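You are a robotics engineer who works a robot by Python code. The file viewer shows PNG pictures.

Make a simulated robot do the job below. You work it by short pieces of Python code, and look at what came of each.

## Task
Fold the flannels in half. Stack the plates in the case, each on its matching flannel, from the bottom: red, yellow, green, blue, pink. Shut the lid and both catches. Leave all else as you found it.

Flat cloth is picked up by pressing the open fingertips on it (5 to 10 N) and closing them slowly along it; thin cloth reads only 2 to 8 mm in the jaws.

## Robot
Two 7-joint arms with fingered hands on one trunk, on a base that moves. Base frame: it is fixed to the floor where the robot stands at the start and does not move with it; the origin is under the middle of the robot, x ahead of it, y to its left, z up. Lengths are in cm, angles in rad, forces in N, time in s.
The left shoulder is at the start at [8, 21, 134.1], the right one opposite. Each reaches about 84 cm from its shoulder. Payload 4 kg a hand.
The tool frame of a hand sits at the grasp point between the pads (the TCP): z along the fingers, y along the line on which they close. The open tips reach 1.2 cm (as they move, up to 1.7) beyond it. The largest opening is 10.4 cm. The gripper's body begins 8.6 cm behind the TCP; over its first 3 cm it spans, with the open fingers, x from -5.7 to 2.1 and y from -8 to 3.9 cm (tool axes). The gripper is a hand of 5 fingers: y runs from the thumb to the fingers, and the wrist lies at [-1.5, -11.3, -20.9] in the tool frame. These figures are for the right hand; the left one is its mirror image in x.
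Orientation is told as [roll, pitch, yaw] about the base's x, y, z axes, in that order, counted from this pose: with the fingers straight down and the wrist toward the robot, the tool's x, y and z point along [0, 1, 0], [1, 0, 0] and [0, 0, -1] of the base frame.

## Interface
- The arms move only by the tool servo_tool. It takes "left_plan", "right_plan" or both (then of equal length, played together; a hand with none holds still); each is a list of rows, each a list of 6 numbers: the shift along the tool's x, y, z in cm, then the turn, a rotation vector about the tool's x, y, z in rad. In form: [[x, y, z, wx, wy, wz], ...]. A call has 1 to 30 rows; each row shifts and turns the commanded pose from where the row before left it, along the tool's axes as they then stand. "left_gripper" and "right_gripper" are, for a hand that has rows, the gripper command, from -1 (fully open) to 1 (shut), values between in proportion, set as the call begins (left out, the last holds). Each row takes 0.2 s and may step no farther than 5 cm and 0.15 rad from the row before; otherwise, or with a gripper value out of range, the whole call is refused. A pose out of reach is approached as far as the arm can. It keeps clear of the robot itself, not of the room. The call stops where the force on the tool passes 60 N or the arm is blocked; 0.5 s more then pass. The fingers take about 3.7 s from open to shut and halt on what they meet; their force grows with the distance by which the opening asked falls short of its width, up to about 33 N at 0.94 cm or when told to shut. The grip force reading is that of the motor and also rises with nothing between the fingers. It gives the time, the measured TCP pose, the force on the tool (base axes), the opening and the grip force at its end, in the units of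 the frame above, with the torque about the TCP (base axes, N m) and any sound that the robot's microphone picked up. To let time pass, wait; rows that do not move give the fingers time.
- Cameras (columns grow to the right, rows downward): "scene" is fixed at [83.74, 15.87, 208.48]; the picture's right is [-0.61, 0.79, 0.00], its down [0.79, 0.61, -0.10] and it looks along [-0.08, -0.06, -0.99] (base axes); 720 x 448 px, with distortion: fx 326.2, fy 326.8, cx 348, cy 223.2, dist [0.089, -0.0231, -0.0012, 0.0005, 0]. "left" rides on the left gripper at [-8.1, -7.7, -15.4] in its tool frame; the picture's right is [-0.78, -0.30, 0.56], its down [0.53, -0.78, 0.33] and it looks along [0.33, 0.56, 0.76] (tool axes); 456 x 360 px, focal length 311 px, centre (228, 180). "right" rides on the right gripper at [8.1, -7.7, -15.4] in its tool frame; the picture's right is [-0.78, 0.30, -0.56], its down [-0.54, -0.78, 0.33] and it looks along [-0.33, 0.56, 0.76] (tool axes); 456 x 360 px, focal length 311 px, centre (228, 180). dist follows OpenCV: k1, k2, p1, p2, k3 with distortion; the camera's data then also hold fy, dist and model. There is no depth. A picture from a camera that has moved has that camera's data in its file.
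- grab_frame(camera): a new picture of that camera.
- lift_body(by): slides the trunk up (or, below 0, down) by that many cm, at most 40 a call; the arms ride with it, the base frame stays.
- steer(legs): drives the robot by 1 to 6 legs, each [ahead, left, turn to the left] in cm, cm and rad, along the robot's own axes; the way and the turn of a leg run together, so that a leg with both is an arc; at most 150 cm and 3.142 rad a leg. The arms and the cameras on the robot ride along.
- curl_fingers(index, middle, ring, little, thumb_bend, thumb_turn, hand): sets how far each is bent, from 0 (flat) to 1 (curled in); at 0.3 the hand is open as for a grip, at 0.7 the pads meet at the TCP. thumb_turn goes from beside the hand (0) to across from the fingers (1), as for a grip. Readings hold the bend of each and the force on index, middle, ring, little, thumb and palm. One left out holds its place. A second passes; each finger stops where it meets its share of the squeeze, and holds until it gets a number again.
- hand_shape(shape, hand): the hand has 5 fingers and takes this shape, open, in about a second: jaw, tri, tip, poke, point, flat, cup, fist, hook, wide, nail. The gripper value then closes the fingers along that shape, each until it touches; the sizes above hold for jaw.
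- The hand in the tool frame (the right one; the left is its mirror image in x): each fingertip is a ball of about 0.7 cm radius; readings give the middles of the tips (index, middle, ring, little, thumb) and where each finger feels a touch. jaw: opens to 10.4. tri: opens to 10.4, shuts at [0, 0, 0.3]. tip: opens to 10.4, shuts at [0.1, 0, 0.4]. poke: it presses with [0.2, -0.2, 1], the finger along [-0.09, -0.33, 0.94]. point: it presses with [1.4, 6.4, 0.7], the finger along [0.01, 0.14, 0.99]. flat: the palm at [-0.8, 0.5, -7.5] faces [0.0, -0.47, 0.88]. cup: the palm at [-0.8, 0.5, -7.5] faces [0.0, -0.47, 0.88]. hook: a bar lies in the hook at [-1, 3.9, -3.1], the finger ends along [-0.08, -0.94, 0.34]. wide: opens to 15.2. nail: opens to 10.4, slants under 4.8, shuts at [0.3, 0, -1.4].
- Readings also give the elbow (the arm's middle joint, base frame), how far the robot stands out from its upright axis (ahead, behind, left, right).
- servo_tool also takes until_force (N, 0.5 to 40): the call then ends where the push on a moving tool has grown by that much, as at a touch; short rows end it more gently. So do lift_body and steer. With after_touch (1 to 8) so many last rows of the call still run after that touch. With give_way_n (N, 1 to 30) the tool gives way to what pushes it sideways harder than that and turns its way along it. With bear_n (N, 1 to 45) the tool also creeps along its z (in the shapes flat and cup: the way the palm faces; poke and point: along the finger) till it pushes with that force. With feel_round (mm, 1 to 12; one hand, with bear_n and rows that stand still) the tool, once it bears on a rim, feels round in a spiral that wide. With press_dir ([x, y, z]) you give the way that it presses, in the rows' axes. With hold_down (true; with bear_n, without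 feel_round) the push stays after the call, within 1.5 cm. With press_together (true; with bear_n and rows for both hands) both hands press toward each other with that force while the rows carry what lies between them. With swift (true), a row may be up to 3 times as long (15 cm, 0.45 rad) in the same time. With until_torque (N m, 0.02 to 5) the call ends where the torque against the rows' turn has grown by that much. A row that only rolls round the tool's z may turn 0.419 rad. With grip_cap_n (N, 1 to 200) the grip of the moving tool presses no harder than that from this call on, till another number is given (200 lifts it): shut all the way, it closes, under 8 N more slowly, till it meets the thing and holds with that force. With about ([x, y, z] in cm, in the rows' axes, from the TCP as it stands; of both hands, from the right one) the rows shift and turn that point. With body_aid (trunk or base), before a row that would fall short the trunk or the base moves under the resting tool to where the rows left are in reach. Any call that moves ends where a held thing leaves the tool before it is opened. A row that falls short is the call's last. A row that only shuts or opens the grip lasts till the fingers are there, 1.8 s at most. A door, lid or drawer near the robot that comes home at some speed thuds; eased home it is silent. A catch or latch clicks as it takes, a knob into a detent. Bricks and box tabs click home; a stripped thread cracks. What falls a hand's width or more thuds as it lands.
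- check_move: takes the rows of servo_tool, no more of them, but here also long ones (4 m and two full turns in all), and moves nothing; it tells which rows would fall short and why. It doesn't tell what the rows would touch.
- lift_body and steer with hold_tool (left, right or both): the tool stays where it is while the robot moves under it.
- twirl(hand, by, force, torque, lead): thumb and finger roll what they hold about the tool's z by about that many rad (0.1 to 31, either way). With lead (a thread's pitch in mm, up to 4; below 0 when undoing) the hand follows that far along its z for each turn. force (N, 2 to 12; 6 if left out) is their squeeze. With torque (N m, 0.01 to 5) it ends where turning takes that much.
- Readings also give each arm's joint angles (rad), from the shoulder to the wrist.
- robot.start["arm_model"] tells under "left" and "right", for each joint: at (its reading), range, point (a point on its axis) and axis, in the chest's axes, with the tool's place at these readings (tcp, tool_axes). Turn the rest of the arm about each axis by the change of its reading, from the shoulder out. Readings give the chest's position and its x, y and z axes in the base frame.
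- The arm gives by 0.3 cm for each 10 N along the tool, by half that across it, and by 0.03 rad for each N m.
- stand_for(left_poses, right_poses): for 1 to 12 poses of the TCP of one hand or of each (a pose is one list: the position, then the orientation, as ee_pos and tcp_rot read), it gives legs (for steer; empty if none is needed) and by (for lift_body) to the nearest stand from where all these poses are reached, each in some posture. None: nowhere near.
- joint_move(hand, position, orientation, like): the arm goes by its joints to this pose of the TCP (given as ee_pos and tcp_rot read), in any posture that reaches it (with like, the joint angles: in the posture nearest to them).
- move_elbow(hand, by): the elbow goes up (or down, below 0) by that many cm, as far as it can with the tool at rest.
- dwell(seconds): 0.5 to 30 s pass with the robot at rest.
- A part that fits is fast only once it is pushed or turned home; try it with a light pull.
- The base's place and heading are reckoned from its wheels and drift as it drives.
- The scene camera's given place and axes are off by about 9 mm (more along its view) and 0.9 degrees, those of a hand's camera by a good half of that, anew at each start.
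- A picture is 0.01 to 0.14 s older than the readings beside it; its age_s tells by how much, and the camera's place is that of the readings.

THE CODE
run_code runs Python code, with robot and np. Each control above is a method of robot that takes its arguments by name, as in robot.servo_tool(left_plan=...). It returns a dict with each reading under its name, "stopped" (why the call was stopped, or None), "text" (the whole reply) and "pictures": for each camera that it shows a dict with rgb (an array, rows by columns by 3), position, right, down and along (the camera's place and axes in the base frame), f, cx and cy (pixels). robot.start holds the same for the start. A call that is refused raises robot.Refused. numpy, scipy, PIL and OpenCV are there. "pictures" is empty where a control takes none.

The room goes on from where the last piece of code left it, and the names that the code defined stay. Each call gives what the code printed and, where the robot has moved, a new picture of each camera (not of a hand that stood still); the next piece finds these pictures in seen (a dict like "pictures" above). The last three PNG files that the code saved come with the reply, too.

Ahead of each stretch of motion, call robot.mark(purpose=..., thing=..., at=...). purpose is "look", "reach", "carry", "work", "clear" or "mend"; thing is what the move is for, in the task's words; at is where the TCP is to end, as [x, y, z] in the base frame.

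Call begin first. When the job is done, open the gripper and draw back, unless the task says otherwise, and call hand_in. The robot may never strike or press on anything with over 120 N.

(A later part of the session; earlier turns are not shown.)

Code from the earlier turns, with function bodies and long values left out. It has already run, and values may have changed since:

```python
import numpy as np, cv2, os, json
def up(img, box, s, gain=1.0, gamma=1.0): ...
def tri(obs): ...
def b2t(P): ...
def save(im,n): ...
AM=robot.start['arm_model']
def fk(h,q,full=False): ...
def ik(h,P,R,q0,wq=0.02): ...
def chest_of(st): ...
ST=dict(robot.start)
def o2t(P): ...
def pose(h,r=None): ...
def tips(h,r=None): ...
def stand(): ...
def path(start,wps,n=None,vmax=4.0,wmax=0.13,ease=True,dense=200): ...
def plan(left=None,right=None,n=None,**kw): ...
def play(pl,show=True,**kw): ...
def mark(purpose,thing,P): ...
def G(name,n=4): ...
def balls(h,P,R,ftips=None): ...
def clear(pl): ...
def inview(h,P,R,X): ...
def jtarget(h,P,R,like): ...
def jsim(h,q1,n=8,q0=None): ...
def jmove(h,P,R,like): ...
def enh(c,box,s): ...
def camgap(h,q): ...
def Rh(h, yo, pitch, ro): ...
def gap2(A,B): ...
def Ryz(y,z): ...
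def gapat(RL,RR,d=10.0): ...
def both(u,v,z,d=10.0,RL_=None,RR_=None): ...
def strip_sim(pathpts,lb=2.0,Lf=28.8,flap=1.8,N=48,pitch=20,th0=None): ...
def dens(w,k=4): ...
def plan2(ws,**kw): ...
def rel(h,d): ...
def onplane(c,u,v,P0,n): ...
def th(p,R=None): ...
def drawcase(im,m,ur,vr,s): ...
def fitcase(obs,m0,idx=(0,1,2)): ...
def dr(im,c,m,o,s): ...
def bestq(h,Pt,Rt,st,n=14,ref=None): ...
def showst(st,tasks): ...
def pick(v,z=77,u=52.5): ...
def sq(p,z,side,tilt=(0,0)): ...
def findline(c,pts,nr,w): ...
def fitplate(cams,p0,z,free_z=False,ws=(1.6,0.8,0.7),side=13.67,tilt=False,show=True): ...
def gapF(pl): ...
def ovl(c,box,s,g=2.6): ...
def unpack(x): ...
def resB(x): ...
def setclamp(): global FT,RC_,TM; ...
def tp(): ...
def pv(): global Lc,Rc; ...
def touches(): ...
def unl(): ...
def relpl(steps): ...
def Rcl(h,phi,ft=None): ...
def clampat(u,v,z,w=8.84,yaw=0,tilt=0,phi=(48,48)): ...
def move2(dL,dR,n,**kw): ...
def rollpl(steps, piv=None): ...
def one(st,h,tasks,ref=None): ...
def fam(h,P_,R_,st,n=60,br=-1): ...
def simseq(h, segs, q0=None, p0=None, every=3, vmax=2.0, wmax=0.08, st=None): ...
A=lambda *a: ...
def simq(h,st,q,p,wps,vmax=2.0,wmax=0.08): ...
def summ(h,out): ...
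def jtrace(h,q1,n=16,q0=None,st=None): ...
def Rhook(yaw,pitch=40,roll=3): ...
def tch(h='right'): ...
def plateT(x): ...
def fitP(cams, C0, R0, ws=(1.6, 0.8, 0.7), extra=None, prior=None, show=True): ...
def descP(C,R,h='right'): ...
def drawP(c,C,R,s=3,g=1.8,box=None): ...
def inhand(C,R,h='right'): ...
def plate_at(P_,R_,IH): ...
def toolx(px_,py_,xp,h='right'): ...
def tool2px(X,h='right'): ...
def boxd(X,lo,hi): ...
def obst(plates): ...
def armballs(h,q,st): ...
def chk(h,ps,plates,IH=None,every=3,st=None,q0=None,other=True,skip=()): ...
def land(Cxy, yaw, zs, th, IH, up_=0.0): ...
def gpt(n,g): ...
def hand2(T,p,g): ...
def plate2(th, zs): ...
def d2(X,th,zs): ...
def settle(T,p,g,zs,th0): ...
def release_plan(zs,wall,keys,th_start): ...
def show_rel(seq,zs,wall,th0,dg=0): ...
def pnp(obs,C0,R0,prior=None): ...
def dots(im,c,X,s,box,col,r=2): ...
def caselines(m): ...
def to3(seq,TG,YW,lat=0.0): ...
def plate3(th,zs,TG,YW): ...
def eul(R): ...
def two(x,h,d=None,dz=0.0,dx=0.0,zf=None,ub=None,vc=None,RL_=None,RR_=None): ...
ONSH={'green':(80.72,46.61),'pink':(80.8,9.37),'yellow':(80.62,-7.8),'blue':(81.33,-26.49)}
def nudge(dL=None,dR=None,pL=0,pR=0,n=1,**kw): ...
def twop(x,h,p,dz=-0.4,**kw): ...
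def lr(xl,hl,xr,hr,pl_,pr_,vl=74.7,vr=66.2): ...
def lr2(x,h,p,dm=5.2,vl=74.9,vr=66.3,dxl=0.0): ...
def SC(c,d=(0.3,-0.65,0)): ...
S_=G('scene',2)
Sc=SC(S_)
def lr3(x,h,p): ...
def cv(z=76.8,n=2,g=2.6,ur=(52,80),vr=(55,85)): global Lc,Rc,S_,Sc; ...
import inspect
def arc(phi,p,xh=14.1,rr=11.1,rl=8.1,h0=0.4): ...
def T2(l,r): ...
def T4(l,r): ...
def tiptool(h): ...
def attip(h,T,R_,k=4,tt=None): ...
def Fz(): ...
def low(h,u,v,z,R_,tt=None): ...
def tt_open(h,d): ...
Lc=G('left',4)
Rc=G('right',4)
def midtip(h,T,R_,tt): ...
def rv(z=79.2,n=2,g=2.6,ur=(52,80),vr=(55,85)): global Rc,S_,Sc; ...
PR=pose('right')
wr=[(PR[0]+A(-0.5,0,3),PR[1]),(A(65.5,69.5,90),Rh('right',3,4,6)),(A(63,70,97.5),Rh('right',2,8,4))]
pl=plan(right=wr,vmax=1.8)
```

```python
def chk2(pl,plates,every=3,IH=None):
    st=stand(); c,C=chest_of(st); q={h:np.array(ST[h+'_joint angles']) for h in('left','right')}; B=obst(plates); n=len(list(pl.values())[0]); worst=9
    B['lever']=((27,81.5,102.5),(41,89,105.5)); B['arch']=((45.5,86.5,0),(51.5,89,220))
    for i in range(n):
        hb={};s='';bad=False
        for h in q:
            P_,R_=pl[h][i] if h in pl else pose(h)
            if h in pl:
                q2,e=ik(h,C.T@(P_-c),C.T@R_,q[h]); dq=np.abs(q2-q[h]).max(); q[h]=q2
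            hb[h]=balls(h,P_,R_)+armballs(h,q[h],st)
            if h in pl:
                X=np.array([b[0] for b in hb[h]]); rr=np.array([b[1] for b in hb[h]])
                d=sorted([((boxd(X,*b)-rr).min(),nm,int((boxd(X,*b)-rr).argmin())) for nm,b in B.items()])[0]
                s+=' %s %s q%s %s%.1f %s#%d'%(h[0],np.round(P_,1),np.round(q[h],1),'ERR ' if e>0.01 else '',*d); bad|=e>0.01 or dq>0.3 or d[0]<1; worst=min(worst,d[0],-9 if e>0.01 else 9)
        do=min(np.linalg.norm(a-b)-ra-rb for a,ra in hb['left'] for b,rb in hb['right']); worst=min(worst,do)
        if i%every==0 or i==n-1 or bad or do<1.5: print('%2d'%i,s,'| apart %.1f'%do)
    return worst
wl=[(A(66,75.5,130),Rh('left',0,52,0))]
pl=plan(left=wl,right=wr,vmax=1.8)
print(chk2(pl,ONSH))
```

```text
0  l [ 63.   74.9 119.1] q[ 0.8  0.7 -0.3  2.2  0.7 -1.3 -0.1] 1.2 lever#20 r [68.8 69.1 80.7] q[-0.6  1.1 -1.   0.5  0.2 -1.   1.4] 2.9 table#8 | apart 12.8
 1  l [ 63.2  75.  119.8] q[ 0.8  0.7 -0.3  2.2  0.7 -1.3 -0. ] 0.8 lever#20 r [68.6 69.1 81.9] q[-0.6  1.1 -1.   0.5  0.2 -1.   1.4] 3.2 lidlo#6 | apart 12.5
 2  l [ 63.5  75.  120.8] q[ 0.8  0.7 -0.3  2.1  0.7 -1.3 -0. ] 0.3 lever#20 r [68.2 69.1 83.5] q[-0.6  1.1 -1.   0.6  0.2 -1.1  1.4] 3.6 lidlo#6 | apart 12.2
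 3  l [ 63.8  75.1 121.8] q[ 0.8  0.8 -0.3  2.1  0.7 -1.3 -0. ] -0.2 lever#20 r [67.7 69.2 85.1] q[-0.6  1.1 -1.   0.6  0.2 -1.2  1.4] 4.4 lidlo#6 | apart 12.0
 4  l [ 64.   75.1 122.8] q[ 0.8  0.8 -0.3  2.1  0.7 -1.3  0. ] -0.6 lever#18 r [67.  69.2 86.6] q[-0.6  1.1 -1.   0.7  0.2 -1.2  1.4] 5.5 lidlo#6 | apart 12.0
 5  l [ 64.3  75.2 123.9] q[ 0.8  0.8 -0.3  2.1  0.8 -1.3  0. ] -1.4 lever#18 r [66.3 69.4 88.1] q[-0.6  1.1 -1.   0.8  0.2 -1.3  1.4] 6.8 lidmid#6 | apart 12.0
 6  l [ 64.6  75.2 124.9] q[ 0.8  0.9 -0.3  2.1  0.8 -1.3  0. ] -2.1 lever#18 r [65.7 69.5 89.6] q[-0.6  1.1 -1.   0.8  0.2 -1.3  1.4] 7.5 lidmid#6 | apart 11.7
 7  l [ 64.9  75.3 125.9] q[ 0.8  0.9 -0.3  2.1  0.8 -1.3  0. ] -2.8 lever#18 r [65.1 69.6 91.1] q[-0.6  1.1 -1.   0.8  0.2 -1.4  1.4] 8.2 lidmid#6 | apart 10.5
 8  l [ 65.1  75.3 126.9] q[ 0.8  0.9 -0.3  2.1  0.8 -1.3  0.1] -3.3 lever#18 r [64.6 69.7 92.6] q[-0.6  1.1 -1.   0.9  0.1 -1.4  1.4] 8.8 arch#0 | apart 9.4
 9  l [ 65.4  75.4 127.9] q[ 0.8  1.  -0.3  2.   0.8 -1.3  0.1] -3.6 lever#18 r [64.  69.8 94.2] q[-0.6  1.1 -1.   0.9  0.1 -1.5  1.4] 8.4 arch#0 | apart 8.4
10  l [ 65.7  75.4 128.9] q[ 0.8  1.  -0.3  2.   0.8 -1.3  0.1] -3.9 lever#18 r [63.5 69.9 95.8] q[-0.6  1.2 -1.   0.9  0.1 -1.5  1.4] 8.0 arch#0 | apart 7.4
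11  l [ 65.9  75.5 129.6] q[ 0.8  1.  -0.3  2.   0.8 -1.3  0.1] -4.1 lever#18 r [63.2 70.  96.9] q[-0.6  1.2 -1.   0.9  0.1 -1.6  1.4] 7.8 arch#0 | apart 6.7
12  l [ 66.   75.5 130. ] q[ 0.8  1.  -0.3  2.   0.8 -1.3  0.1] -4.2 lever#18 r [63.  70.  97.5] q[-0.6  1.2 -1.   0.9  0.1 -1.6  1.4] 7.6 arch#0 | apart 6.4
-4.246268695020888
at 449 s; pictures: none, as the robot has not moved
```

```python
st=stand(); c,C=chest_of(st); qL=np.array(ST['left_joint angles']); qR=np.array(ST['right_joint angles'])
def follow(h,ps,q):
    for P_,R_ in ps: q,e=ik(h,C.T@(P_-c),C.T@R_,q)
    return q,e
tests=[(A(63,70,97.5),Rh('right',2,8,4)),(A(58,70,96),Rh('right',2,12,4)),(A(57,70,100),Rh('right',2,15,4))]
RB=[]
for t in tests:
    q,e=follow('right',path(PR,[t],vmax=2),qR); RB.append(balls('right',*t)+armballs('right',q,st)); print(np.round(q,1))
for P_,o in [((62.9,74.9,118.7),(0,45,0)),((66,72,128),(-10,60,0)),((60,72,130),(-15,70,0)),((55,72,132),(-20,80,0)),((50,72,135),(-20,90,0)),((62,76,128),(-25,60,0)),((62,76,128),(-25,60,-25)),((62,74,128),(0,65,-30)),((55,74,130),(0,80,-30)),((55,78,130),(-30,80,0)),((50,74,132),(0,95,-20))]:
    t=(A(*P_),Rh('left',*o)); q,e=follow('left',path(pose('left'),[t],vmax=2,wmax=0.06),qL)
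    pts=fk('left',q,True)[2]@C.T+c; LB=balls('left',*t)+armballs('left',q,st)
    print(P_,o,'el',np.round(pts[3]),'q',np.round(q,1),'e%.2f'%e,[round(min(np.linalg.norm(a-b)-ra-rb for a,ra in LB for b,rb in B_),1) for B_ in RB],'maxv %.1f'%max(a[1]+r_ for a,r_ in LB))
print(AM['left']['range'])
```

```text
[-0.6  1.2 -1.   0.9  0.1 -1.6  1.4]
[-0.7  1.1 -1.   1.   0.  -1.7  1.5]
[-0.7  1.2 -1.   1.1  0.  -1.8  1.5]
(62.9, 74.9, 118.7) (0, 45, 0) el [30. 76. 97.] q [ 0.8  0.7 -0.3  2.2  0.8 -1.3 -0.1] e0.00 [np.float64(1.1), np.float64(2.0), np.float64(1.1)] maxv 81.6
(66, 72, 128) (-10, 60, 0) el [ 36.  76. 100.] q [ 0.6  0.8 -0.4  2.2  0.3 -1.2  0.2] e0.00 [np.float64(0.9), np.float64(-2.5), np.float64(-4.2)] maxv 80.6
(60, 72, 130) (-15, 70, 0) el [33. 73. 97.] q [ 0.6  0.7 -0.4  2.4  0.1 -1.2  0.2] e0.00 [np.float64(4.1), np.float64(-1.4), np.float64(-3.6)] maxv 78.5
(55, 72, 132) (-20, 80, 0) el [31. 71. 95.] q [ 0.6  0.5 -0.4  2.6 -0.  -1.   0.2] e0.01 [np.float64(5.9), np.float64(0.8), np.float64(-1.2)] maxv 75.5
(50, 72, 135) (-20, 90, 0) el [28. 69. 94.] q [ 0.7  0.4 -0.3  2.6  0.1 -0.8  0.1] e0.28 [np.float64(8.0), np.float64(2.5), np.float64(-0.1)] maxv 74.4
(62, 76, 128) (-25, 60, 0) el [ 36.  76. 100.] q [ 0.6  0.8 -0.4  2.3 -0.  -1.4  0.3] e0.00 [np.float64(1.9), np.float64(-2.5), np.float64(-4.7)] maxv 80.8
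(62, 76, 128) (-25, 60, -25) el [ 40.  75. 103.] q [ 0.4  0.9 -0.7  2.2 -0.7 -1.6  0.3] e0.00 [np.float64(-2.5), np.float64(-7.9), np.float64(-7.1)] maxv 79.9
(62, 74, 128) (0, 65, -30) el [34. 73. 97.] q [ 0.6  0.7 -0.5  2.3 -0.3 -1.2  0.2] e0.00 [np.float64(1.4), np.float64(-4.2), np.float64(-6.4)] maxv 78.2
(55, 74, 130) (0, 80, -30) el [27. 67. 93.] q [ 0.6  0.3 -0.5  2.5 -0.3 -0.8  0.2] e0.00 [np.float64(3.5), np.float64(0.7), np.float64(-2.1)] maxv 75.9
(55, 78, 130) (-30, 80, 0) el [27. 68. 93.] q [ 0.6  0.4 -0.3  2.5 -0.1 -0.8  0.2] e0.00 [np.float64(3.0), np.float64(0.6), np.float64(-2.1)] maxv 80.2
(50, 74, 132) (0, 95, -20) el [20. 61. 92.] q [ 0.8  0.  -0.3  2.6  0.6 -0.4 -0.3] e0.08 [np.float64(6.1), np.float64(2.6), np.float64(-0.3)] maxv 76.4
[[-1.8675, 1.8675], [-1.15192, 2.16421], [-2.56563, 2.56563], [0.03491, 2.56563], [-2.86234, 2.86234], [-2.00713, 2.00713], [-3.00197, 3.00197]]
at 449 s; pictures: none, as the robot has not moved
```

```python
LB=balls('left',*pose('left'))+armballs('left',qL,st)
for P_ in [(64,69.2,95),(62,69.2,95),(58,69.2,95),(58,69.2,93)]:
    out=[]
    for o in [(4,4,8),(4,12,8),(4,22,8),(4,32,8),(4,12,14),(10,12,8),(4,22,14)]:
        t=(A(*P_),Rh('right',*o)); q,e=follow('right',path(PR,[t],vmax=2),qR); B_=balls('right',*t)+armballs('right',q,st)
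        d=sorted((np.linalg.norm(a-b)-ra-rb,i,j) for i,(a,ra) in enumerate(LB) for j,(b,rb) in enumerate(B_))[0]
        out.append('%s %.1f(%d,%d)'%(o,*d))
    print(P_,' '.join(out))
print([(np.round(a,1).tolist(),r_) for a,r_ in LB[:3]])
```

```text
(64, 69.2, 95) (4, 4, 8) 4.2(0,2) (4, 12, 8) 5.0(0,2) (4, 22, 8) 7.4(0,2) (4, 32, 8) 7.0(22,2) (4, 12, 14) 6.2(0,2) (10, 12, 8) 5.6(0,2) (4, 22, 14) 8.5(0,2)
(62, 69.2, 95) (4, 4, 8) 3.3(0,2) (4, 12, 8) 4.6(0,2) (4, 22, 8) 6.4(22,2) (4, 32, 8) 5.9(21,2) (4, 12, 14) 5.8(0,2) (10, 12, 8) 5.1(0,2) (4, 22, 14) 7.2(22,0)
(58, 69.2, 95) (4, 4, 8) 2.5(0,2) (4, 12, 8) 4.8(0,2) (4, 22, 8) 3.2(22,0) (4, 32, 8) 2.2(21,0) (4, 12, 14) 5.3(23,0) (10, 12, 8) 4.8(22,0) (4, 22, 14) 3.6(22,0)
(58, 69.2, 93) (4, 4, 8) 4.5(0,2) (4, 12, 8) 5.3(22,0) (4, 22, 8) 4.1(21,0) (4, 32, 8) 2.8(21,0) (4, 12, 14) 5.7(22,0) (10, 12, 8) 5.2(22,0) (4, 22, 14) 4.3(22,0)
[([45.6, 66.7, 124.3], 2.3), ([46.3, 69.8, 124.7], 1.2), ([40.1, 76.3, 125.5], 5.2)]
at 449 s; pictures: none, as the robot has not moved
```

```python
wr=[(PR[0]+A(-0.5,0,3),PR[1]),(A(65,69.3,89),Rh('right',4,6,8)),(A(61.5,69.6,95.5),Rh('right',4,12,8))]
pl=plan(right=wr,vmax=1.8)
if chk2(pl,ONSH,every=5)>1:
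    mark('mend','yellow flannel',wr[-1][0])
    r=play(pl); rv()
    save(up(S_['rgb'],(350,250,480,370),7,2.2,0.8),'c.png')
```

```text
0  r [68.8 69.1 80.7] q[-0.6  1.1 -1.   0.5  0.2 -1.   1.4] 2.9 table#8 | apart 12.5
 5  r [65.6 69.3 87.9] q[-0.5  1.  -1.   0.8  0.1 -1.3  1.4] 7.5 lidlo#6 | apart 9.2
10  r [61.8 69.6 95. ] q[-0.5  1.1 -1.   1.1  0.  -1.5  1.5] 9.7 arch#0 | apart 4.4
11  r [61.5 69.6 95.5] q[-0.5  1.1 -1.   1.1  0.  -1.5  1.5] 9.7 arch#0 | apart 3.9
t 451.4 stopped None stand [ 16.81  39.08   8.35 121.8 ]
  | right joints allow a turn about the tool's z of: [1.047, -2.618]
  | stops so far: 2, the hardest at 64 N
  right tcp [61.52 69.52 95.27] F [ 0.15  0.48 -0.5 ] gap 0.0 ff [0.0, 0.0, 0.0, 0.0, 0.0, 0.0] el [ 48.57  34.73 106.6 ] q [-0.56  1.07 -1.03  1.09  0.04 -1.55  1.49]
at 452 s; pictures: scene, right, a.png, b.png, c.png
```

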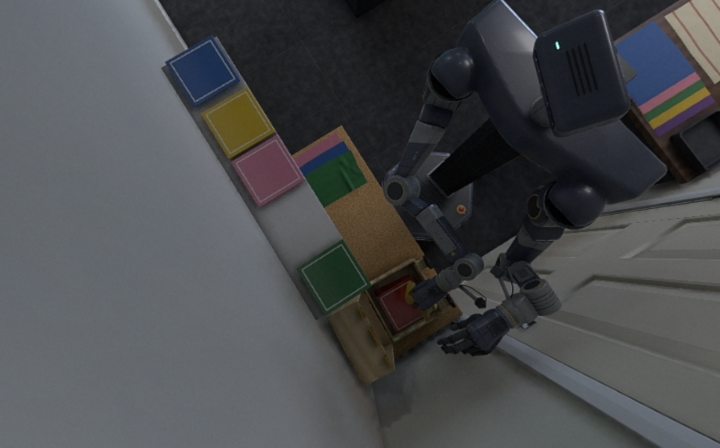

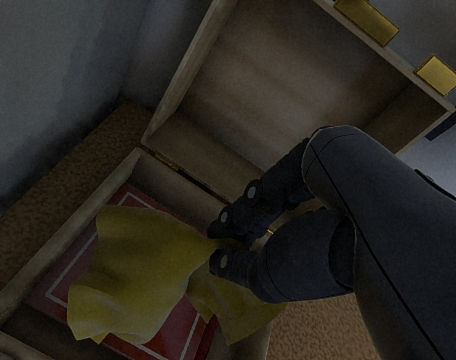

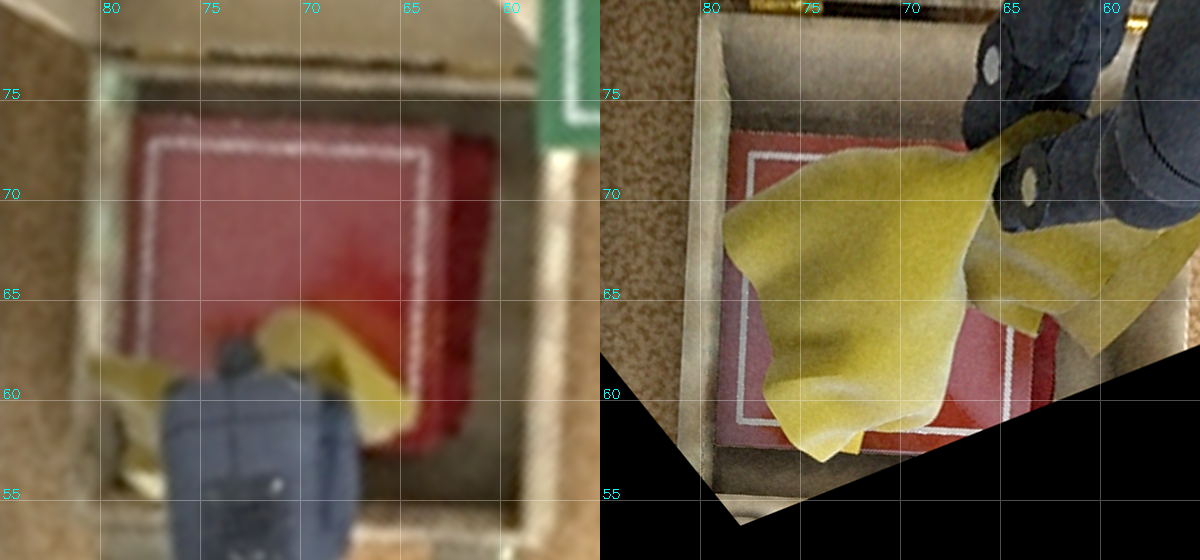

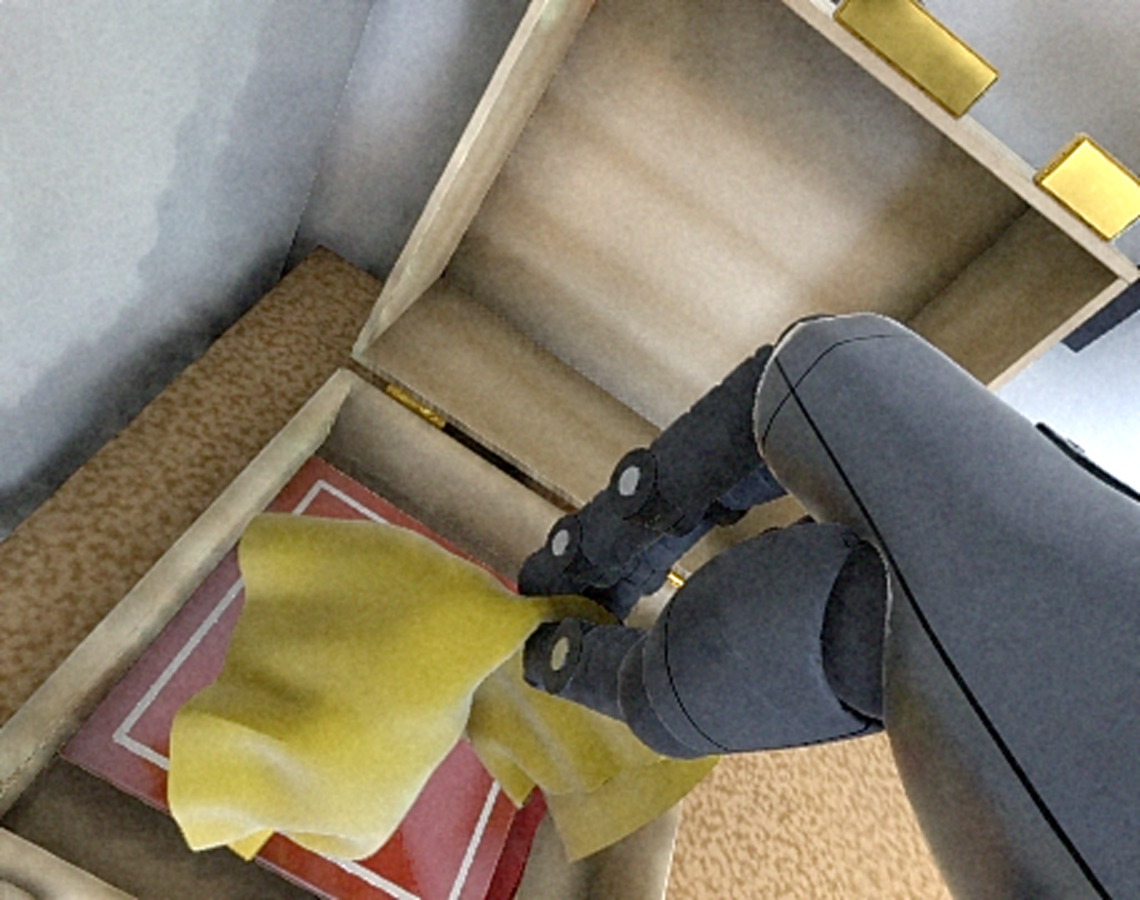

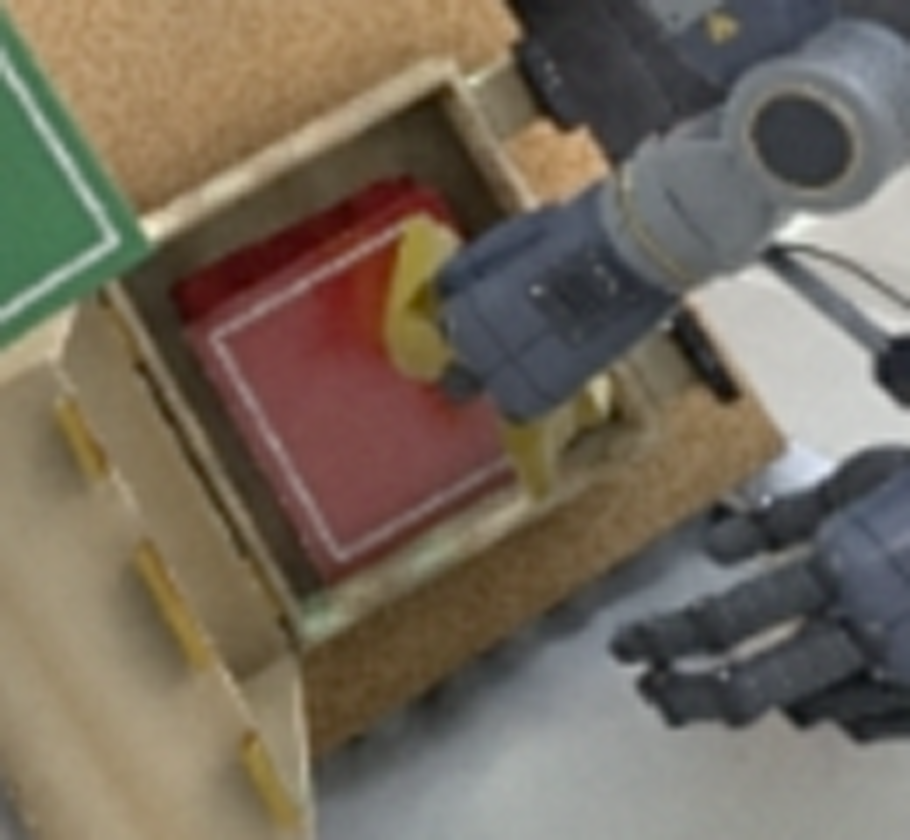

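```python
wr=[(A(59.0,69.3,94.6),Rh('right',4,12,8)),(A(60.0,69.1,92.8),Rh('right',3,12,8)),(A(62.3,69,90.6),Rh('right',2,11,8)),(A(65.7,68.8,87.4),Rh('right',1,10,8)),(A(69,68.6,84.0),Rh('right',0,9,8)),(A(70.9,68.5,81.6),Rh('right',0,9,8))]
pl=plan(right=wr,vmax=1.3)
if chk2(pl,ONSH,every=4)>0.3:
    mark('work','yellow flannel',wr[-1][0])
    r=play(pl); rv()
```

```text
0  r [61.1 69.5 95.3] q[-0.6  1.1 -1.   1.1  0.  -1.5  1.5] 9.5 lever#0 | apart 4.0
 4  r [60.2 69.1 92.5] q[-0.6  1.  -1.1  1.1 -0.  -1.5  1.5] 8.2 lever#0 | apart 6.6
 8  r [63.9 68.9 89.1] q[-0.5  1.  -1.1  0.9  0.  -1.4  1.6] 9.8 cF#11 | apart 9.8
12  r [67.6 68.7 85.6] q[-0.6  1.  -1.   0.7  0.  -1.2  1.6] 5.6 lidlo#6 | apart 11.4
16  r [70.6 68.5 82. ] q[-0.6  1.  -1.   0.5  0.  -1.   1.6] 2.3 lidlo#6 | apart 13.0
17  r [70.9 68.5 81.6] q[-0.6  1.1 -1.   0.5  0.  -1.   1.6] 2.0 lidlo#6 | apart 13.3
t 456.2 stopped None stand [ 16.81  39.08   8.35 121.81]
  | right joints allow a turn about the tool's z of: [0.175, -1.047]
  | stops so far: 2, the hardest at 64 N
  right tcp [70.97 68.62 81.62] F [0.39 0.99 0.6 ] gap 0.0 ff [0.0, 0.1, 0.0, 0.1, 0.0, 0.1] el [ 47.07  35.88 105.81] q [-0.64  1.04 -1.01  0.49  0.02 -1.03  1.57]
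at 456 s; pictures: scene, right, a.png, b.png
```

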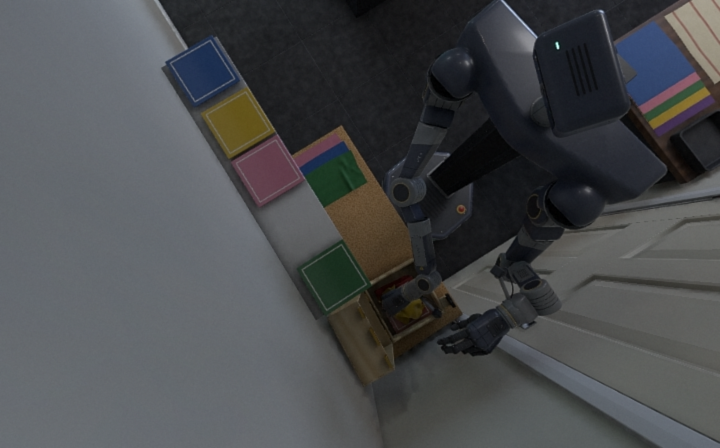

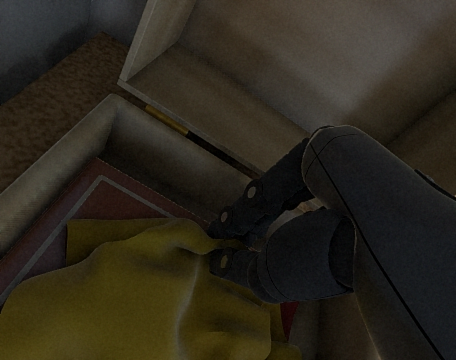

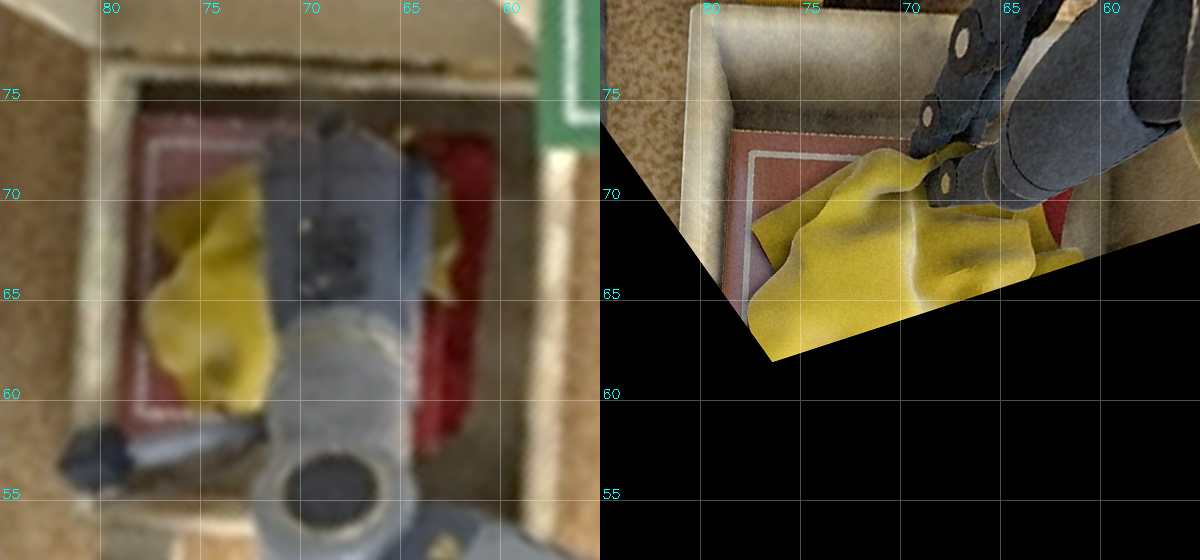

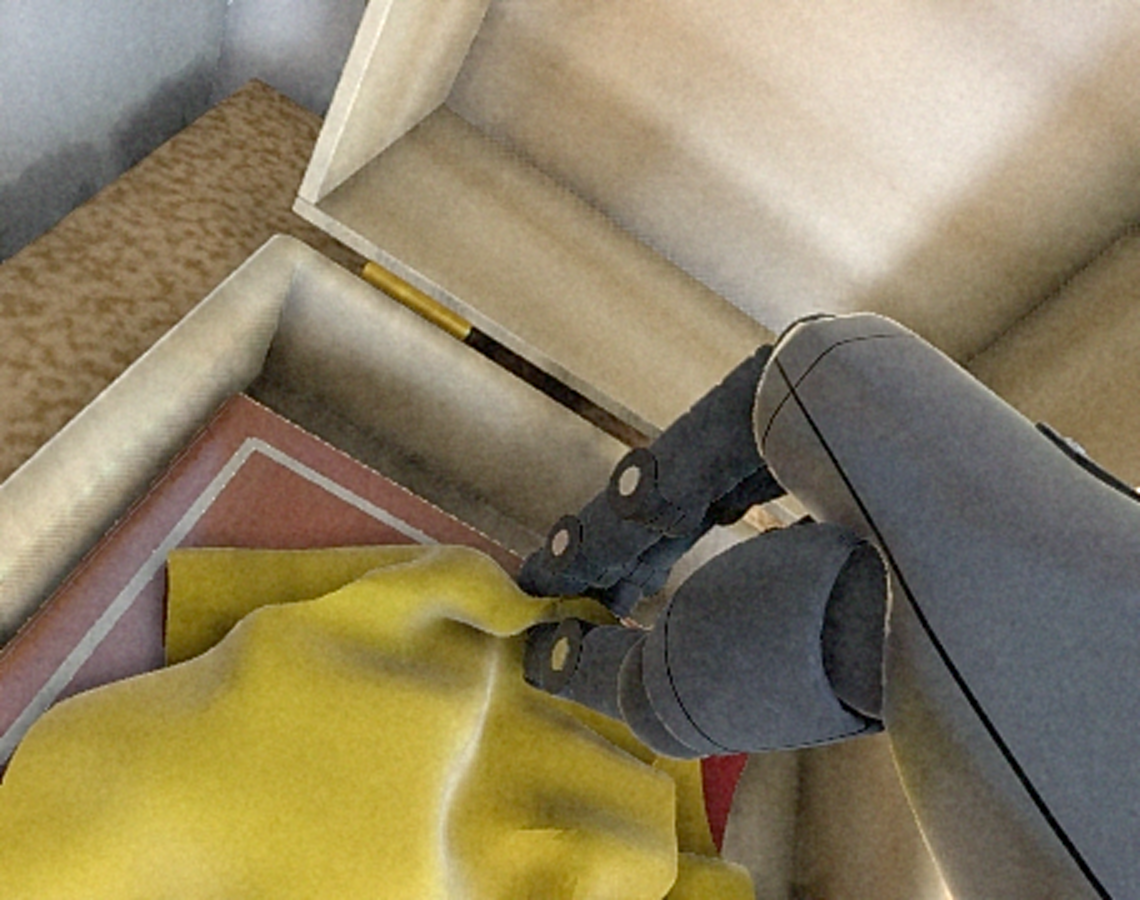

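```python
PR=pose('right'); PL=pose('left')
RA=(A(59,59,99.5),Rh('right',10,10,24)); LA=(A(58.5,70.5,103),Rh('left',8,10,24))
wr=[(A(68,68.3,85),Rh('right',2,9,9)),(A(63.5,67,92),Rh('right',5,10,14)),(A(60.5,64,98.5),Rh('right',8,10,21)),RA]
wl=[(A(62.8,74.9,118.2),PL[1]),(A(61.5,74.8,116),Rh('left',2,38,4)),(A(60,73.5,110),Rh('left',5,24,12)),LA]
pl=plan(left=wl,right=wr,vmax=2.2,wmax=0.08)
print(chk2(pl,ONSH,every=2))
```

```text
0  l [ 62.8  74.9 118.1] q[ 0.8  0.6 -0.4  2.2  0.7 -1.3 -0.1] 1.6 lever#21 r [70.5 68.6 82.2] q[-0.6  1.  -1.   0.5  0.  -1.   1.6] 2.4 lidlo#6 | apart 12.5
 2  l [ 61.8  74.8 116.5] q[ 0.9  0.7 -0.3  2.1  0.9 -1.4 -0.1] 0.6 lever#21 r [68.  68.3 85. ] q[-0.5  1.  -1.   0.8  0.  -1.2  1.5] 4.9 lidlo#6 | apart 10.1
 3  l [ 61.3  74.8 115.5] q[ 0.9  0.7 -0.3  2.1  0.9 -1.5 -0.1] 0.1 lever#21 r [66.7 68.1 86.7] q[-0.5  1.  -1.   0.9  0.  -1.2  1.5] 6.5 lidlo#6 | apart 7.8
 4  l [ 61.   74.6 114.3] q[ 0.9  0.7 -0.3  2.1  1.  -1.5 -0.1] -0.2 lever#21 r [65.6 67.8 88.5] q[-0.4  1.  -1.   1.   0.  -1.3  1.5] 8.2 lidmid#6 | apart 5.6
 5  l [ 60.6  74.3 112.9] q[ 0.9  0.7 -0.3  2.1  1.  -1.5 -0.1] -0.4 lever#21 r [64.5 67.4 90.3] q[-0.4  0.9 -1.   1.1  0.  -1.3  1.5] 9.3 lidmid#6 | apart 3.9
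 6  l [ 60.3  73.9 111.5] q[ 0.9  0.7 -0.3  2.   1.  -1.6 -0.1] -0.5 lever#21 r [63.4 67.  92.1] q[-0.4  0.9 -1.   1.2  0.  -1.4  1.5] 10.2 k1#11 | apart 3.5
 7  l [ 60.   73.5 110.1] q[ 0.9  0.7 -0.4  2.   1.  -1.6 -0.1] -0.6 lever#21 r [62.6 66.4 94. ] q[-0.3  0.9 -1.   1.3  0.  -1.4  1.5] 10.6 k1#11 | apart 4.5
 8  l [ 59.7  73.1 108.7] q[ 0.9  0.7 -0.4  2.   1.  -1.6 -0.1] -0.7 lever#21 r [61.8 65.8 95.9] q[-0.3  0.9 -1.   1.4  0.  -1.4  1.4] 11.4 shelf#6 | apart 6.0
 9  l [ 59.4  72.6 107.3] q[ 0.9  0.6 -0.4  2.   1.1 -1.7 -0.1] -0.6 lever#21 r [61.  64.8 97.7] q[-0.3  0.9 -1.   1.5  0.  -1.5  1.4] 10.6 shelf#6 | apart 5.5
10  l [ 59.1  72.  106. ] q[ 0.9  0.6 -0.4  1.9  1.1 -1.7 -0.1] -0.5 lever#21 r [60.2 63.3 98.8] q[-0.2  0.9 -1.   1.6  0.1 -1.5  1.4] 10.0 shelf#6 | apart 5.6
11  l [ 58.8  71.3 104.6] q[ 0.9  0.6 -0.4  1.9  1.1 -1.7 -0.1] -0.8 arch#2 r [59.5 61.3 99.3] q[-0.1  0.8 -1.   1.7  0.1 -1.5  1.4] 9.7 shelf#6 | apart 7.0
12  l [ 58.6  70.8 103.5] q[ 0.9  0.6 -0.4  1.9  1.1 -1.7 -0.1] -0.9 arch#2 r [59.2 59.7 99.5] q[-0.1  0.8 -1.   1.8  0.1 -1.5  1.3] 9.6 shelf#6 | apart 8.2
13  l [ 58.5  70.5 103. ] q[ 0.9  0.6 -0.4  1.9  1.1 -1.7 -0.1] -1.0 arch#2 r [59.  59.  99.5] q[-0.   0.8 -1.1  1.8  0.1 -1.5  1.3] 9.6 shelf#6 | apart 8.4
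-0.9704942995840868
at 456 s; pictures: none, as the robot has not moved
```

```python
RA=(A(58,46,99.5),Rh('right',10,10,22)); LA=(A(57.5,58.5,102),Rh('left',10,10,22))
wr=[(A(68,68.3,85),Rh('right',2,9,9)),(A(64,66.5,92),Rh('right',5,10,14)),(A(61.5,62,98),Rh('right',8,10,20)),(A(59.5,54,99.5),Rh('right',10,10,22)),RA]
wl=[(A(62.5,70,118),Rh('left',0,43,0)),(A(60.5,64,112),Rh('left',4,28,6)),LA]
pr=path(PR,wr,vmax=2.6,wmax=0.08); pl_=path(PL,wl,vmax=2.6,wmax=0.09)
k=7; n=max(len(pr),len(pl_)+k)
pl={'right':pr+[pr[-1]]*(n-len(pr)),'left':[PL]*k+pl_+[pl_[-1]]*(n-k-len(pl_))}
print(n,chk2(pl,ONSH,every=2))
```

```text
0  l [ 62.9  74.9 118.7] q[ 0.8  0.7 -0.3  2.2  0.7 -1.3 -0.1] 1.4 lever#21 r [70.4 68.6 82.2] q[-0.6  1.  -1.   0.5  0.  -1.   1.6] 2.5 lidlo#6 | apart 13.0
 2  l [ 62.9  74.9 118.7] q[ 0.8  0.7 -0.3  2.2  0.7 -1.3 -0.1] 1.4 lever#21 r [67.6 68.2 85.5] q[-0.5  1.  -1.   0.8  0.  -1.2  1.5] 5.4 lidlo#6 | apart 11.8
 4  l [ 62.9  74.9 118.7] q[ 0.8  0.7 -0.3  2.2  0.7 -1.3 -0.1] 1.4 lever#21 r [65.2 67.3 89.7] q[-0.4  0.9 -1.   1.1  0.  -1.3  1.5] 8.6 lidmid#6 | apart 9.5
 6  l [ 62.9  74.9 118.7] q[ 0.8  0.7 -0.3  2.2  0.7 -1.3 -0.1] 1.4 lever#21 r [63.2 65.6 93.9] q[-0.3  0.9 -1.   1.3  0.  -1.4  1.4] 10.5 lidmid#6 | apart 9.1
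 8  l [ 62.8  72.3 118.5] q[ 0.8  0.7 -0.4  2.2  0.7 -1.4  0. ] 2.1 lever#20 r [61.8 62.8 97.6] q[-0.2  0.9 -1.   1.6  0.1 -1.5  1.4] 9.1 shelf#6 | apart 7.0
10  l [ 62.1  68.  116.9] q[ 0.7  0.7 -0.4  2.3  0.6 -1.5  0.1] 2.8 lever#20 r [60.4 58.3 99.1] q[-0.   0.8 -1.1  1.8  0.1 -1.5  1.3] 8.5 shelf#6 | apart 5.6
12  l [ 60.9  65.  113.3] q[ 0.7  0.7 -0.5  2.3  0.6 -1.6  0.2] 3.8 lever#20 r [59.4 53.5 99.5] q[ 0.1  0.7 -1.1  2.   0.1 -1.5  1.2] 9.3 shelf#6 | apart 5.7
14  l [ 59.8  62.4 109.7] q[ 0.7  0.6 -0.5  2.3  0.7 -1.6  0.2] 5.0 lever#20 r [58.4 48.7 99.5] q[ 0.3  0.6 -1.1  2.1  0.1 -1.5  1.1] 10.2 shelf#6 | apart 7.8
16  l [ 58.7  60.2 106. ] q[ 0.7  0.5 -0.5  2.2  0.8 -1.7  0.2] 6.4 lever#21 r [58.  46.  99.5] q[ 0.5  0.5 -1.2  2.2  0.1 -1.5  1. ] 10.6 shelf#6 | apart 9.3
18  l [ 57.7  58.7 102.7] q[ 0.7  0.4 -0.5  2.2  0.8 -1.7  0.1] 7.2 lever#21 r [58.  46.  99.5] q[ 0.5  0.5 -1.2  2.2  0.1 -1.5  1. ] 10.6 shelf#6 | apart 9.2
19  l [ 57.5  58.5 102. ] q[ 0.7  0.4 -0.5  2.1  0.8 -1.7  0.1] 7.3 lever#22 r [58.  46.  99.5] q[ 0.5  0.5 -1.2  2.2  0.1 -1.5  1. ] 10.6 shelf#6 | apart 8.8
20 1.3587745300821092
at 456 s; pictures: none, as the robot has not moved
```

```python
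mark('mend','yellow flannel',RA[0])
r=play(pl,left_gripper=0.1)
def cv3(n=2,g=2.6,box=(280,170,450,340)):
    global Lc,Rc,S_,Sc
    Rc=G('right',n);Lc=G('left',n);S_=G('scene',n); Sc=SC(S_)
    save(np.hstack([up(Lc['rgb'],(0,0,456,360),2,g,0.75),up(Rc['rgb'],(0,0,456,360),2,g,0.75)]),'b.png')
    save(up(S_['rgb'],box,5,2.2,0.8),'c.png')
cv3()
```

```text
t 461.4 stopped None stand [ 16.81  39.08   8.35 121.81]
  | left joints allow a turn about the tool's z of: [3.491, -0.873]
  | right joints allow a turn about the tool's z of: [0.524, -4.363]
  | stops so far: 2, the hardest at 64 N
  right tcp [58.   45.92 99.36] F [0.26 1.05 0.4 ] gap 0.0 ff [0.0, 0.1, 0.0, 0.1, 0.1, 0.0] el [40.66 12.6  95.5 ] q [ 0.49  0.52 -1.24  2.2   0.1  -1.52  1.04]
  left tcp [ 57.54  58.46 102.  ] F [ 0.39 -0.5   1.3 ] gap 4.69 ff [0.0, 0.0, 0.0, 0.0, 0.0, 0.0] el [28.04 69.14 93.6 ] q [ 0.68  0.41 -0.51  2.15  0.83 -1.69  0.11]
at 462 s; pictures: scene, right, left, b.png, c.png
```

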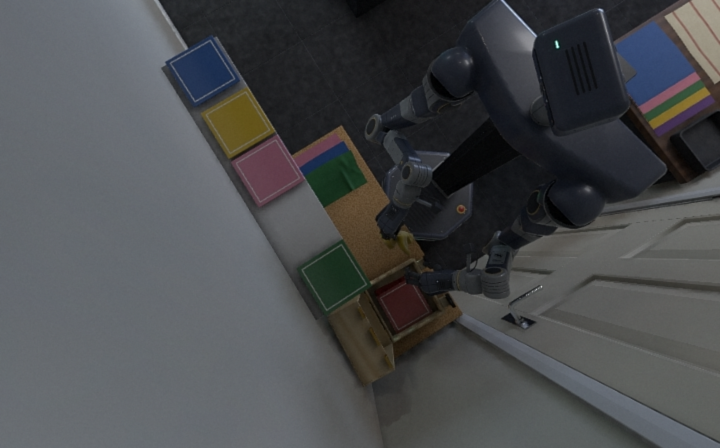

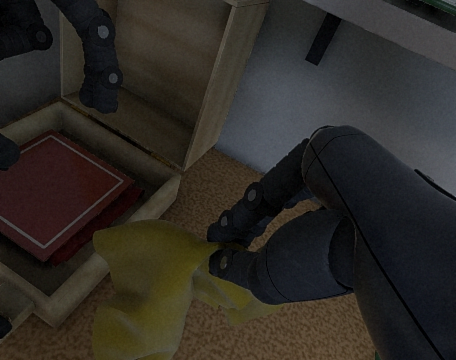

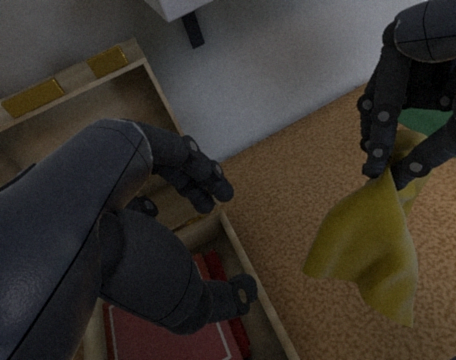

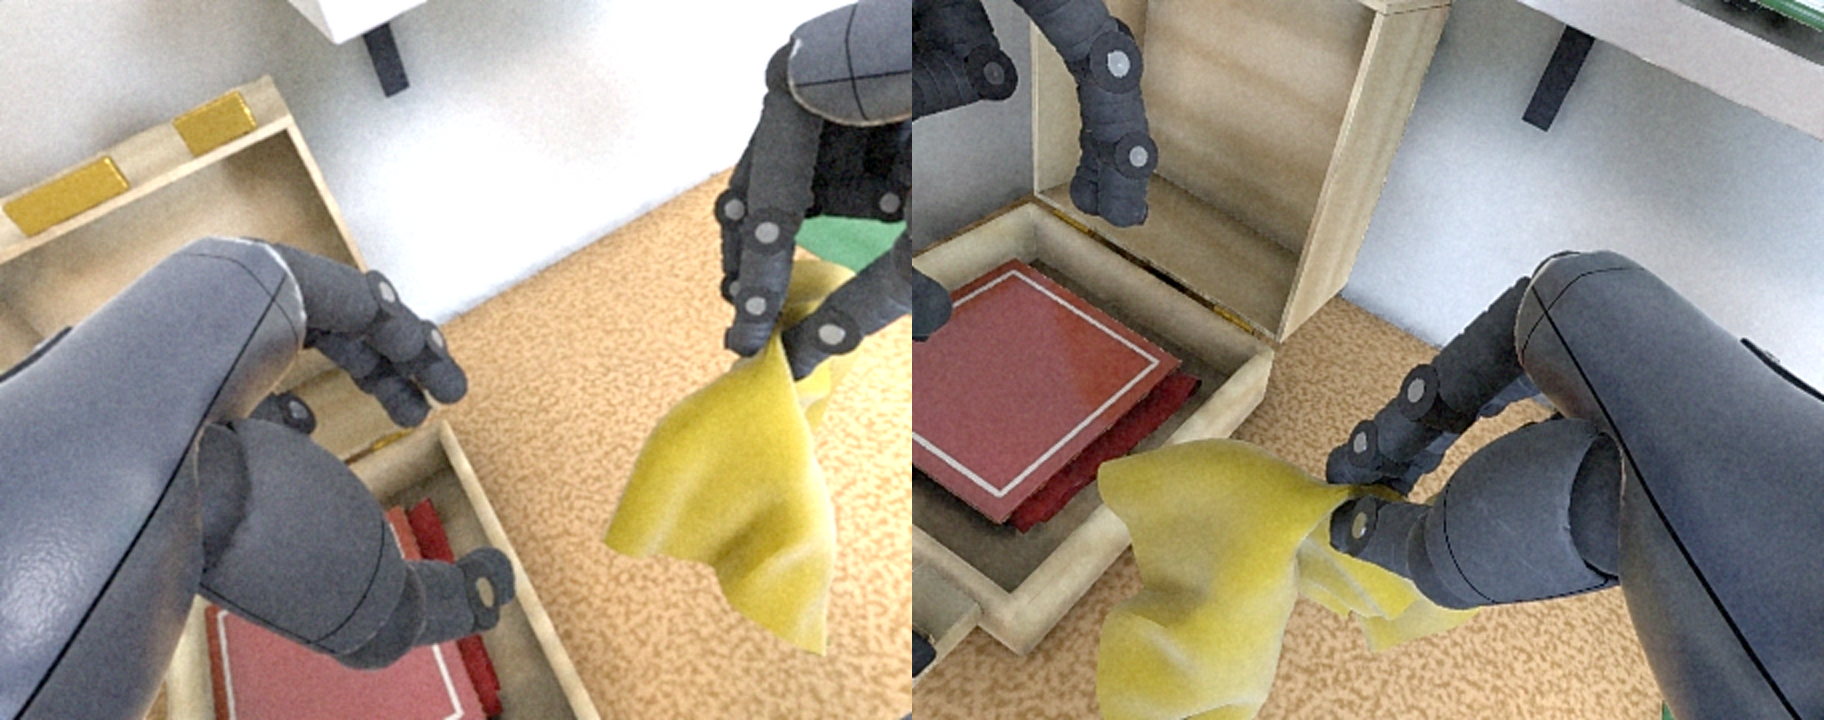

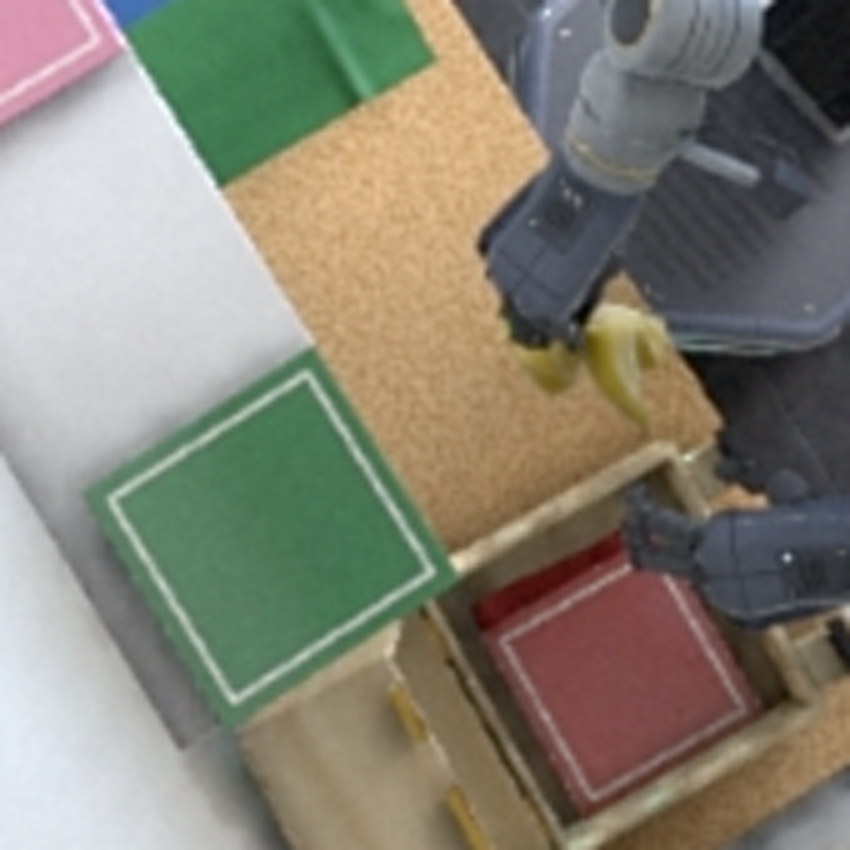

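```python
def T2(l,r):
    P,e=tri([(Lc,l[0]/2,l[1]/2),(Rc,(r[0]-912)/2,r[1]/2)]); return np.round(b2t(P),2),e
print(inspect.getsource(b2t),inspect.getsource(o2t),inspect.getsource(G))
save(np.hstack([up(Lc['rgb'],(280,120,456,340),4,2.6,0.75),up(Rc['rgb'],(80,140,300,360),4,2.6,0.75)]),'a.png')
for n,l,r in [('corner',(606,540),(1099,470)),('hump',(660,425),(1215,438)),('notch',(712,562),(1135,592))]:
    print(n,*T2(l,r))
print(tips('right')[[0,1,4]])
```

```text
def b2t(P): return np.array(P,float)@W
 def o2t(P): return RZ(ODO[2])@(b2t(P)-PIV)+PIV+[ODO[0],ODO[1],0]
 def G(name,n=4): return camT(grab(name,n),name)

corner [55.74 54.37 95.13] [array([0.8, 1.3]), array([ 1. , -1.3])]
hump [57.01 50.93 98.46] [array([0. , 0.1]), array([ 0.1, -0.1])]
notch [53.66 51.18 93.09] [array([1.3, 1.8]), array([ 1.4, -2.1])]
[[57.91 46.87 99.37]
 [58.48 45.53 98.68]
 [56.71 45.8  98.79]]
at 462 s; pictures: a.png
```

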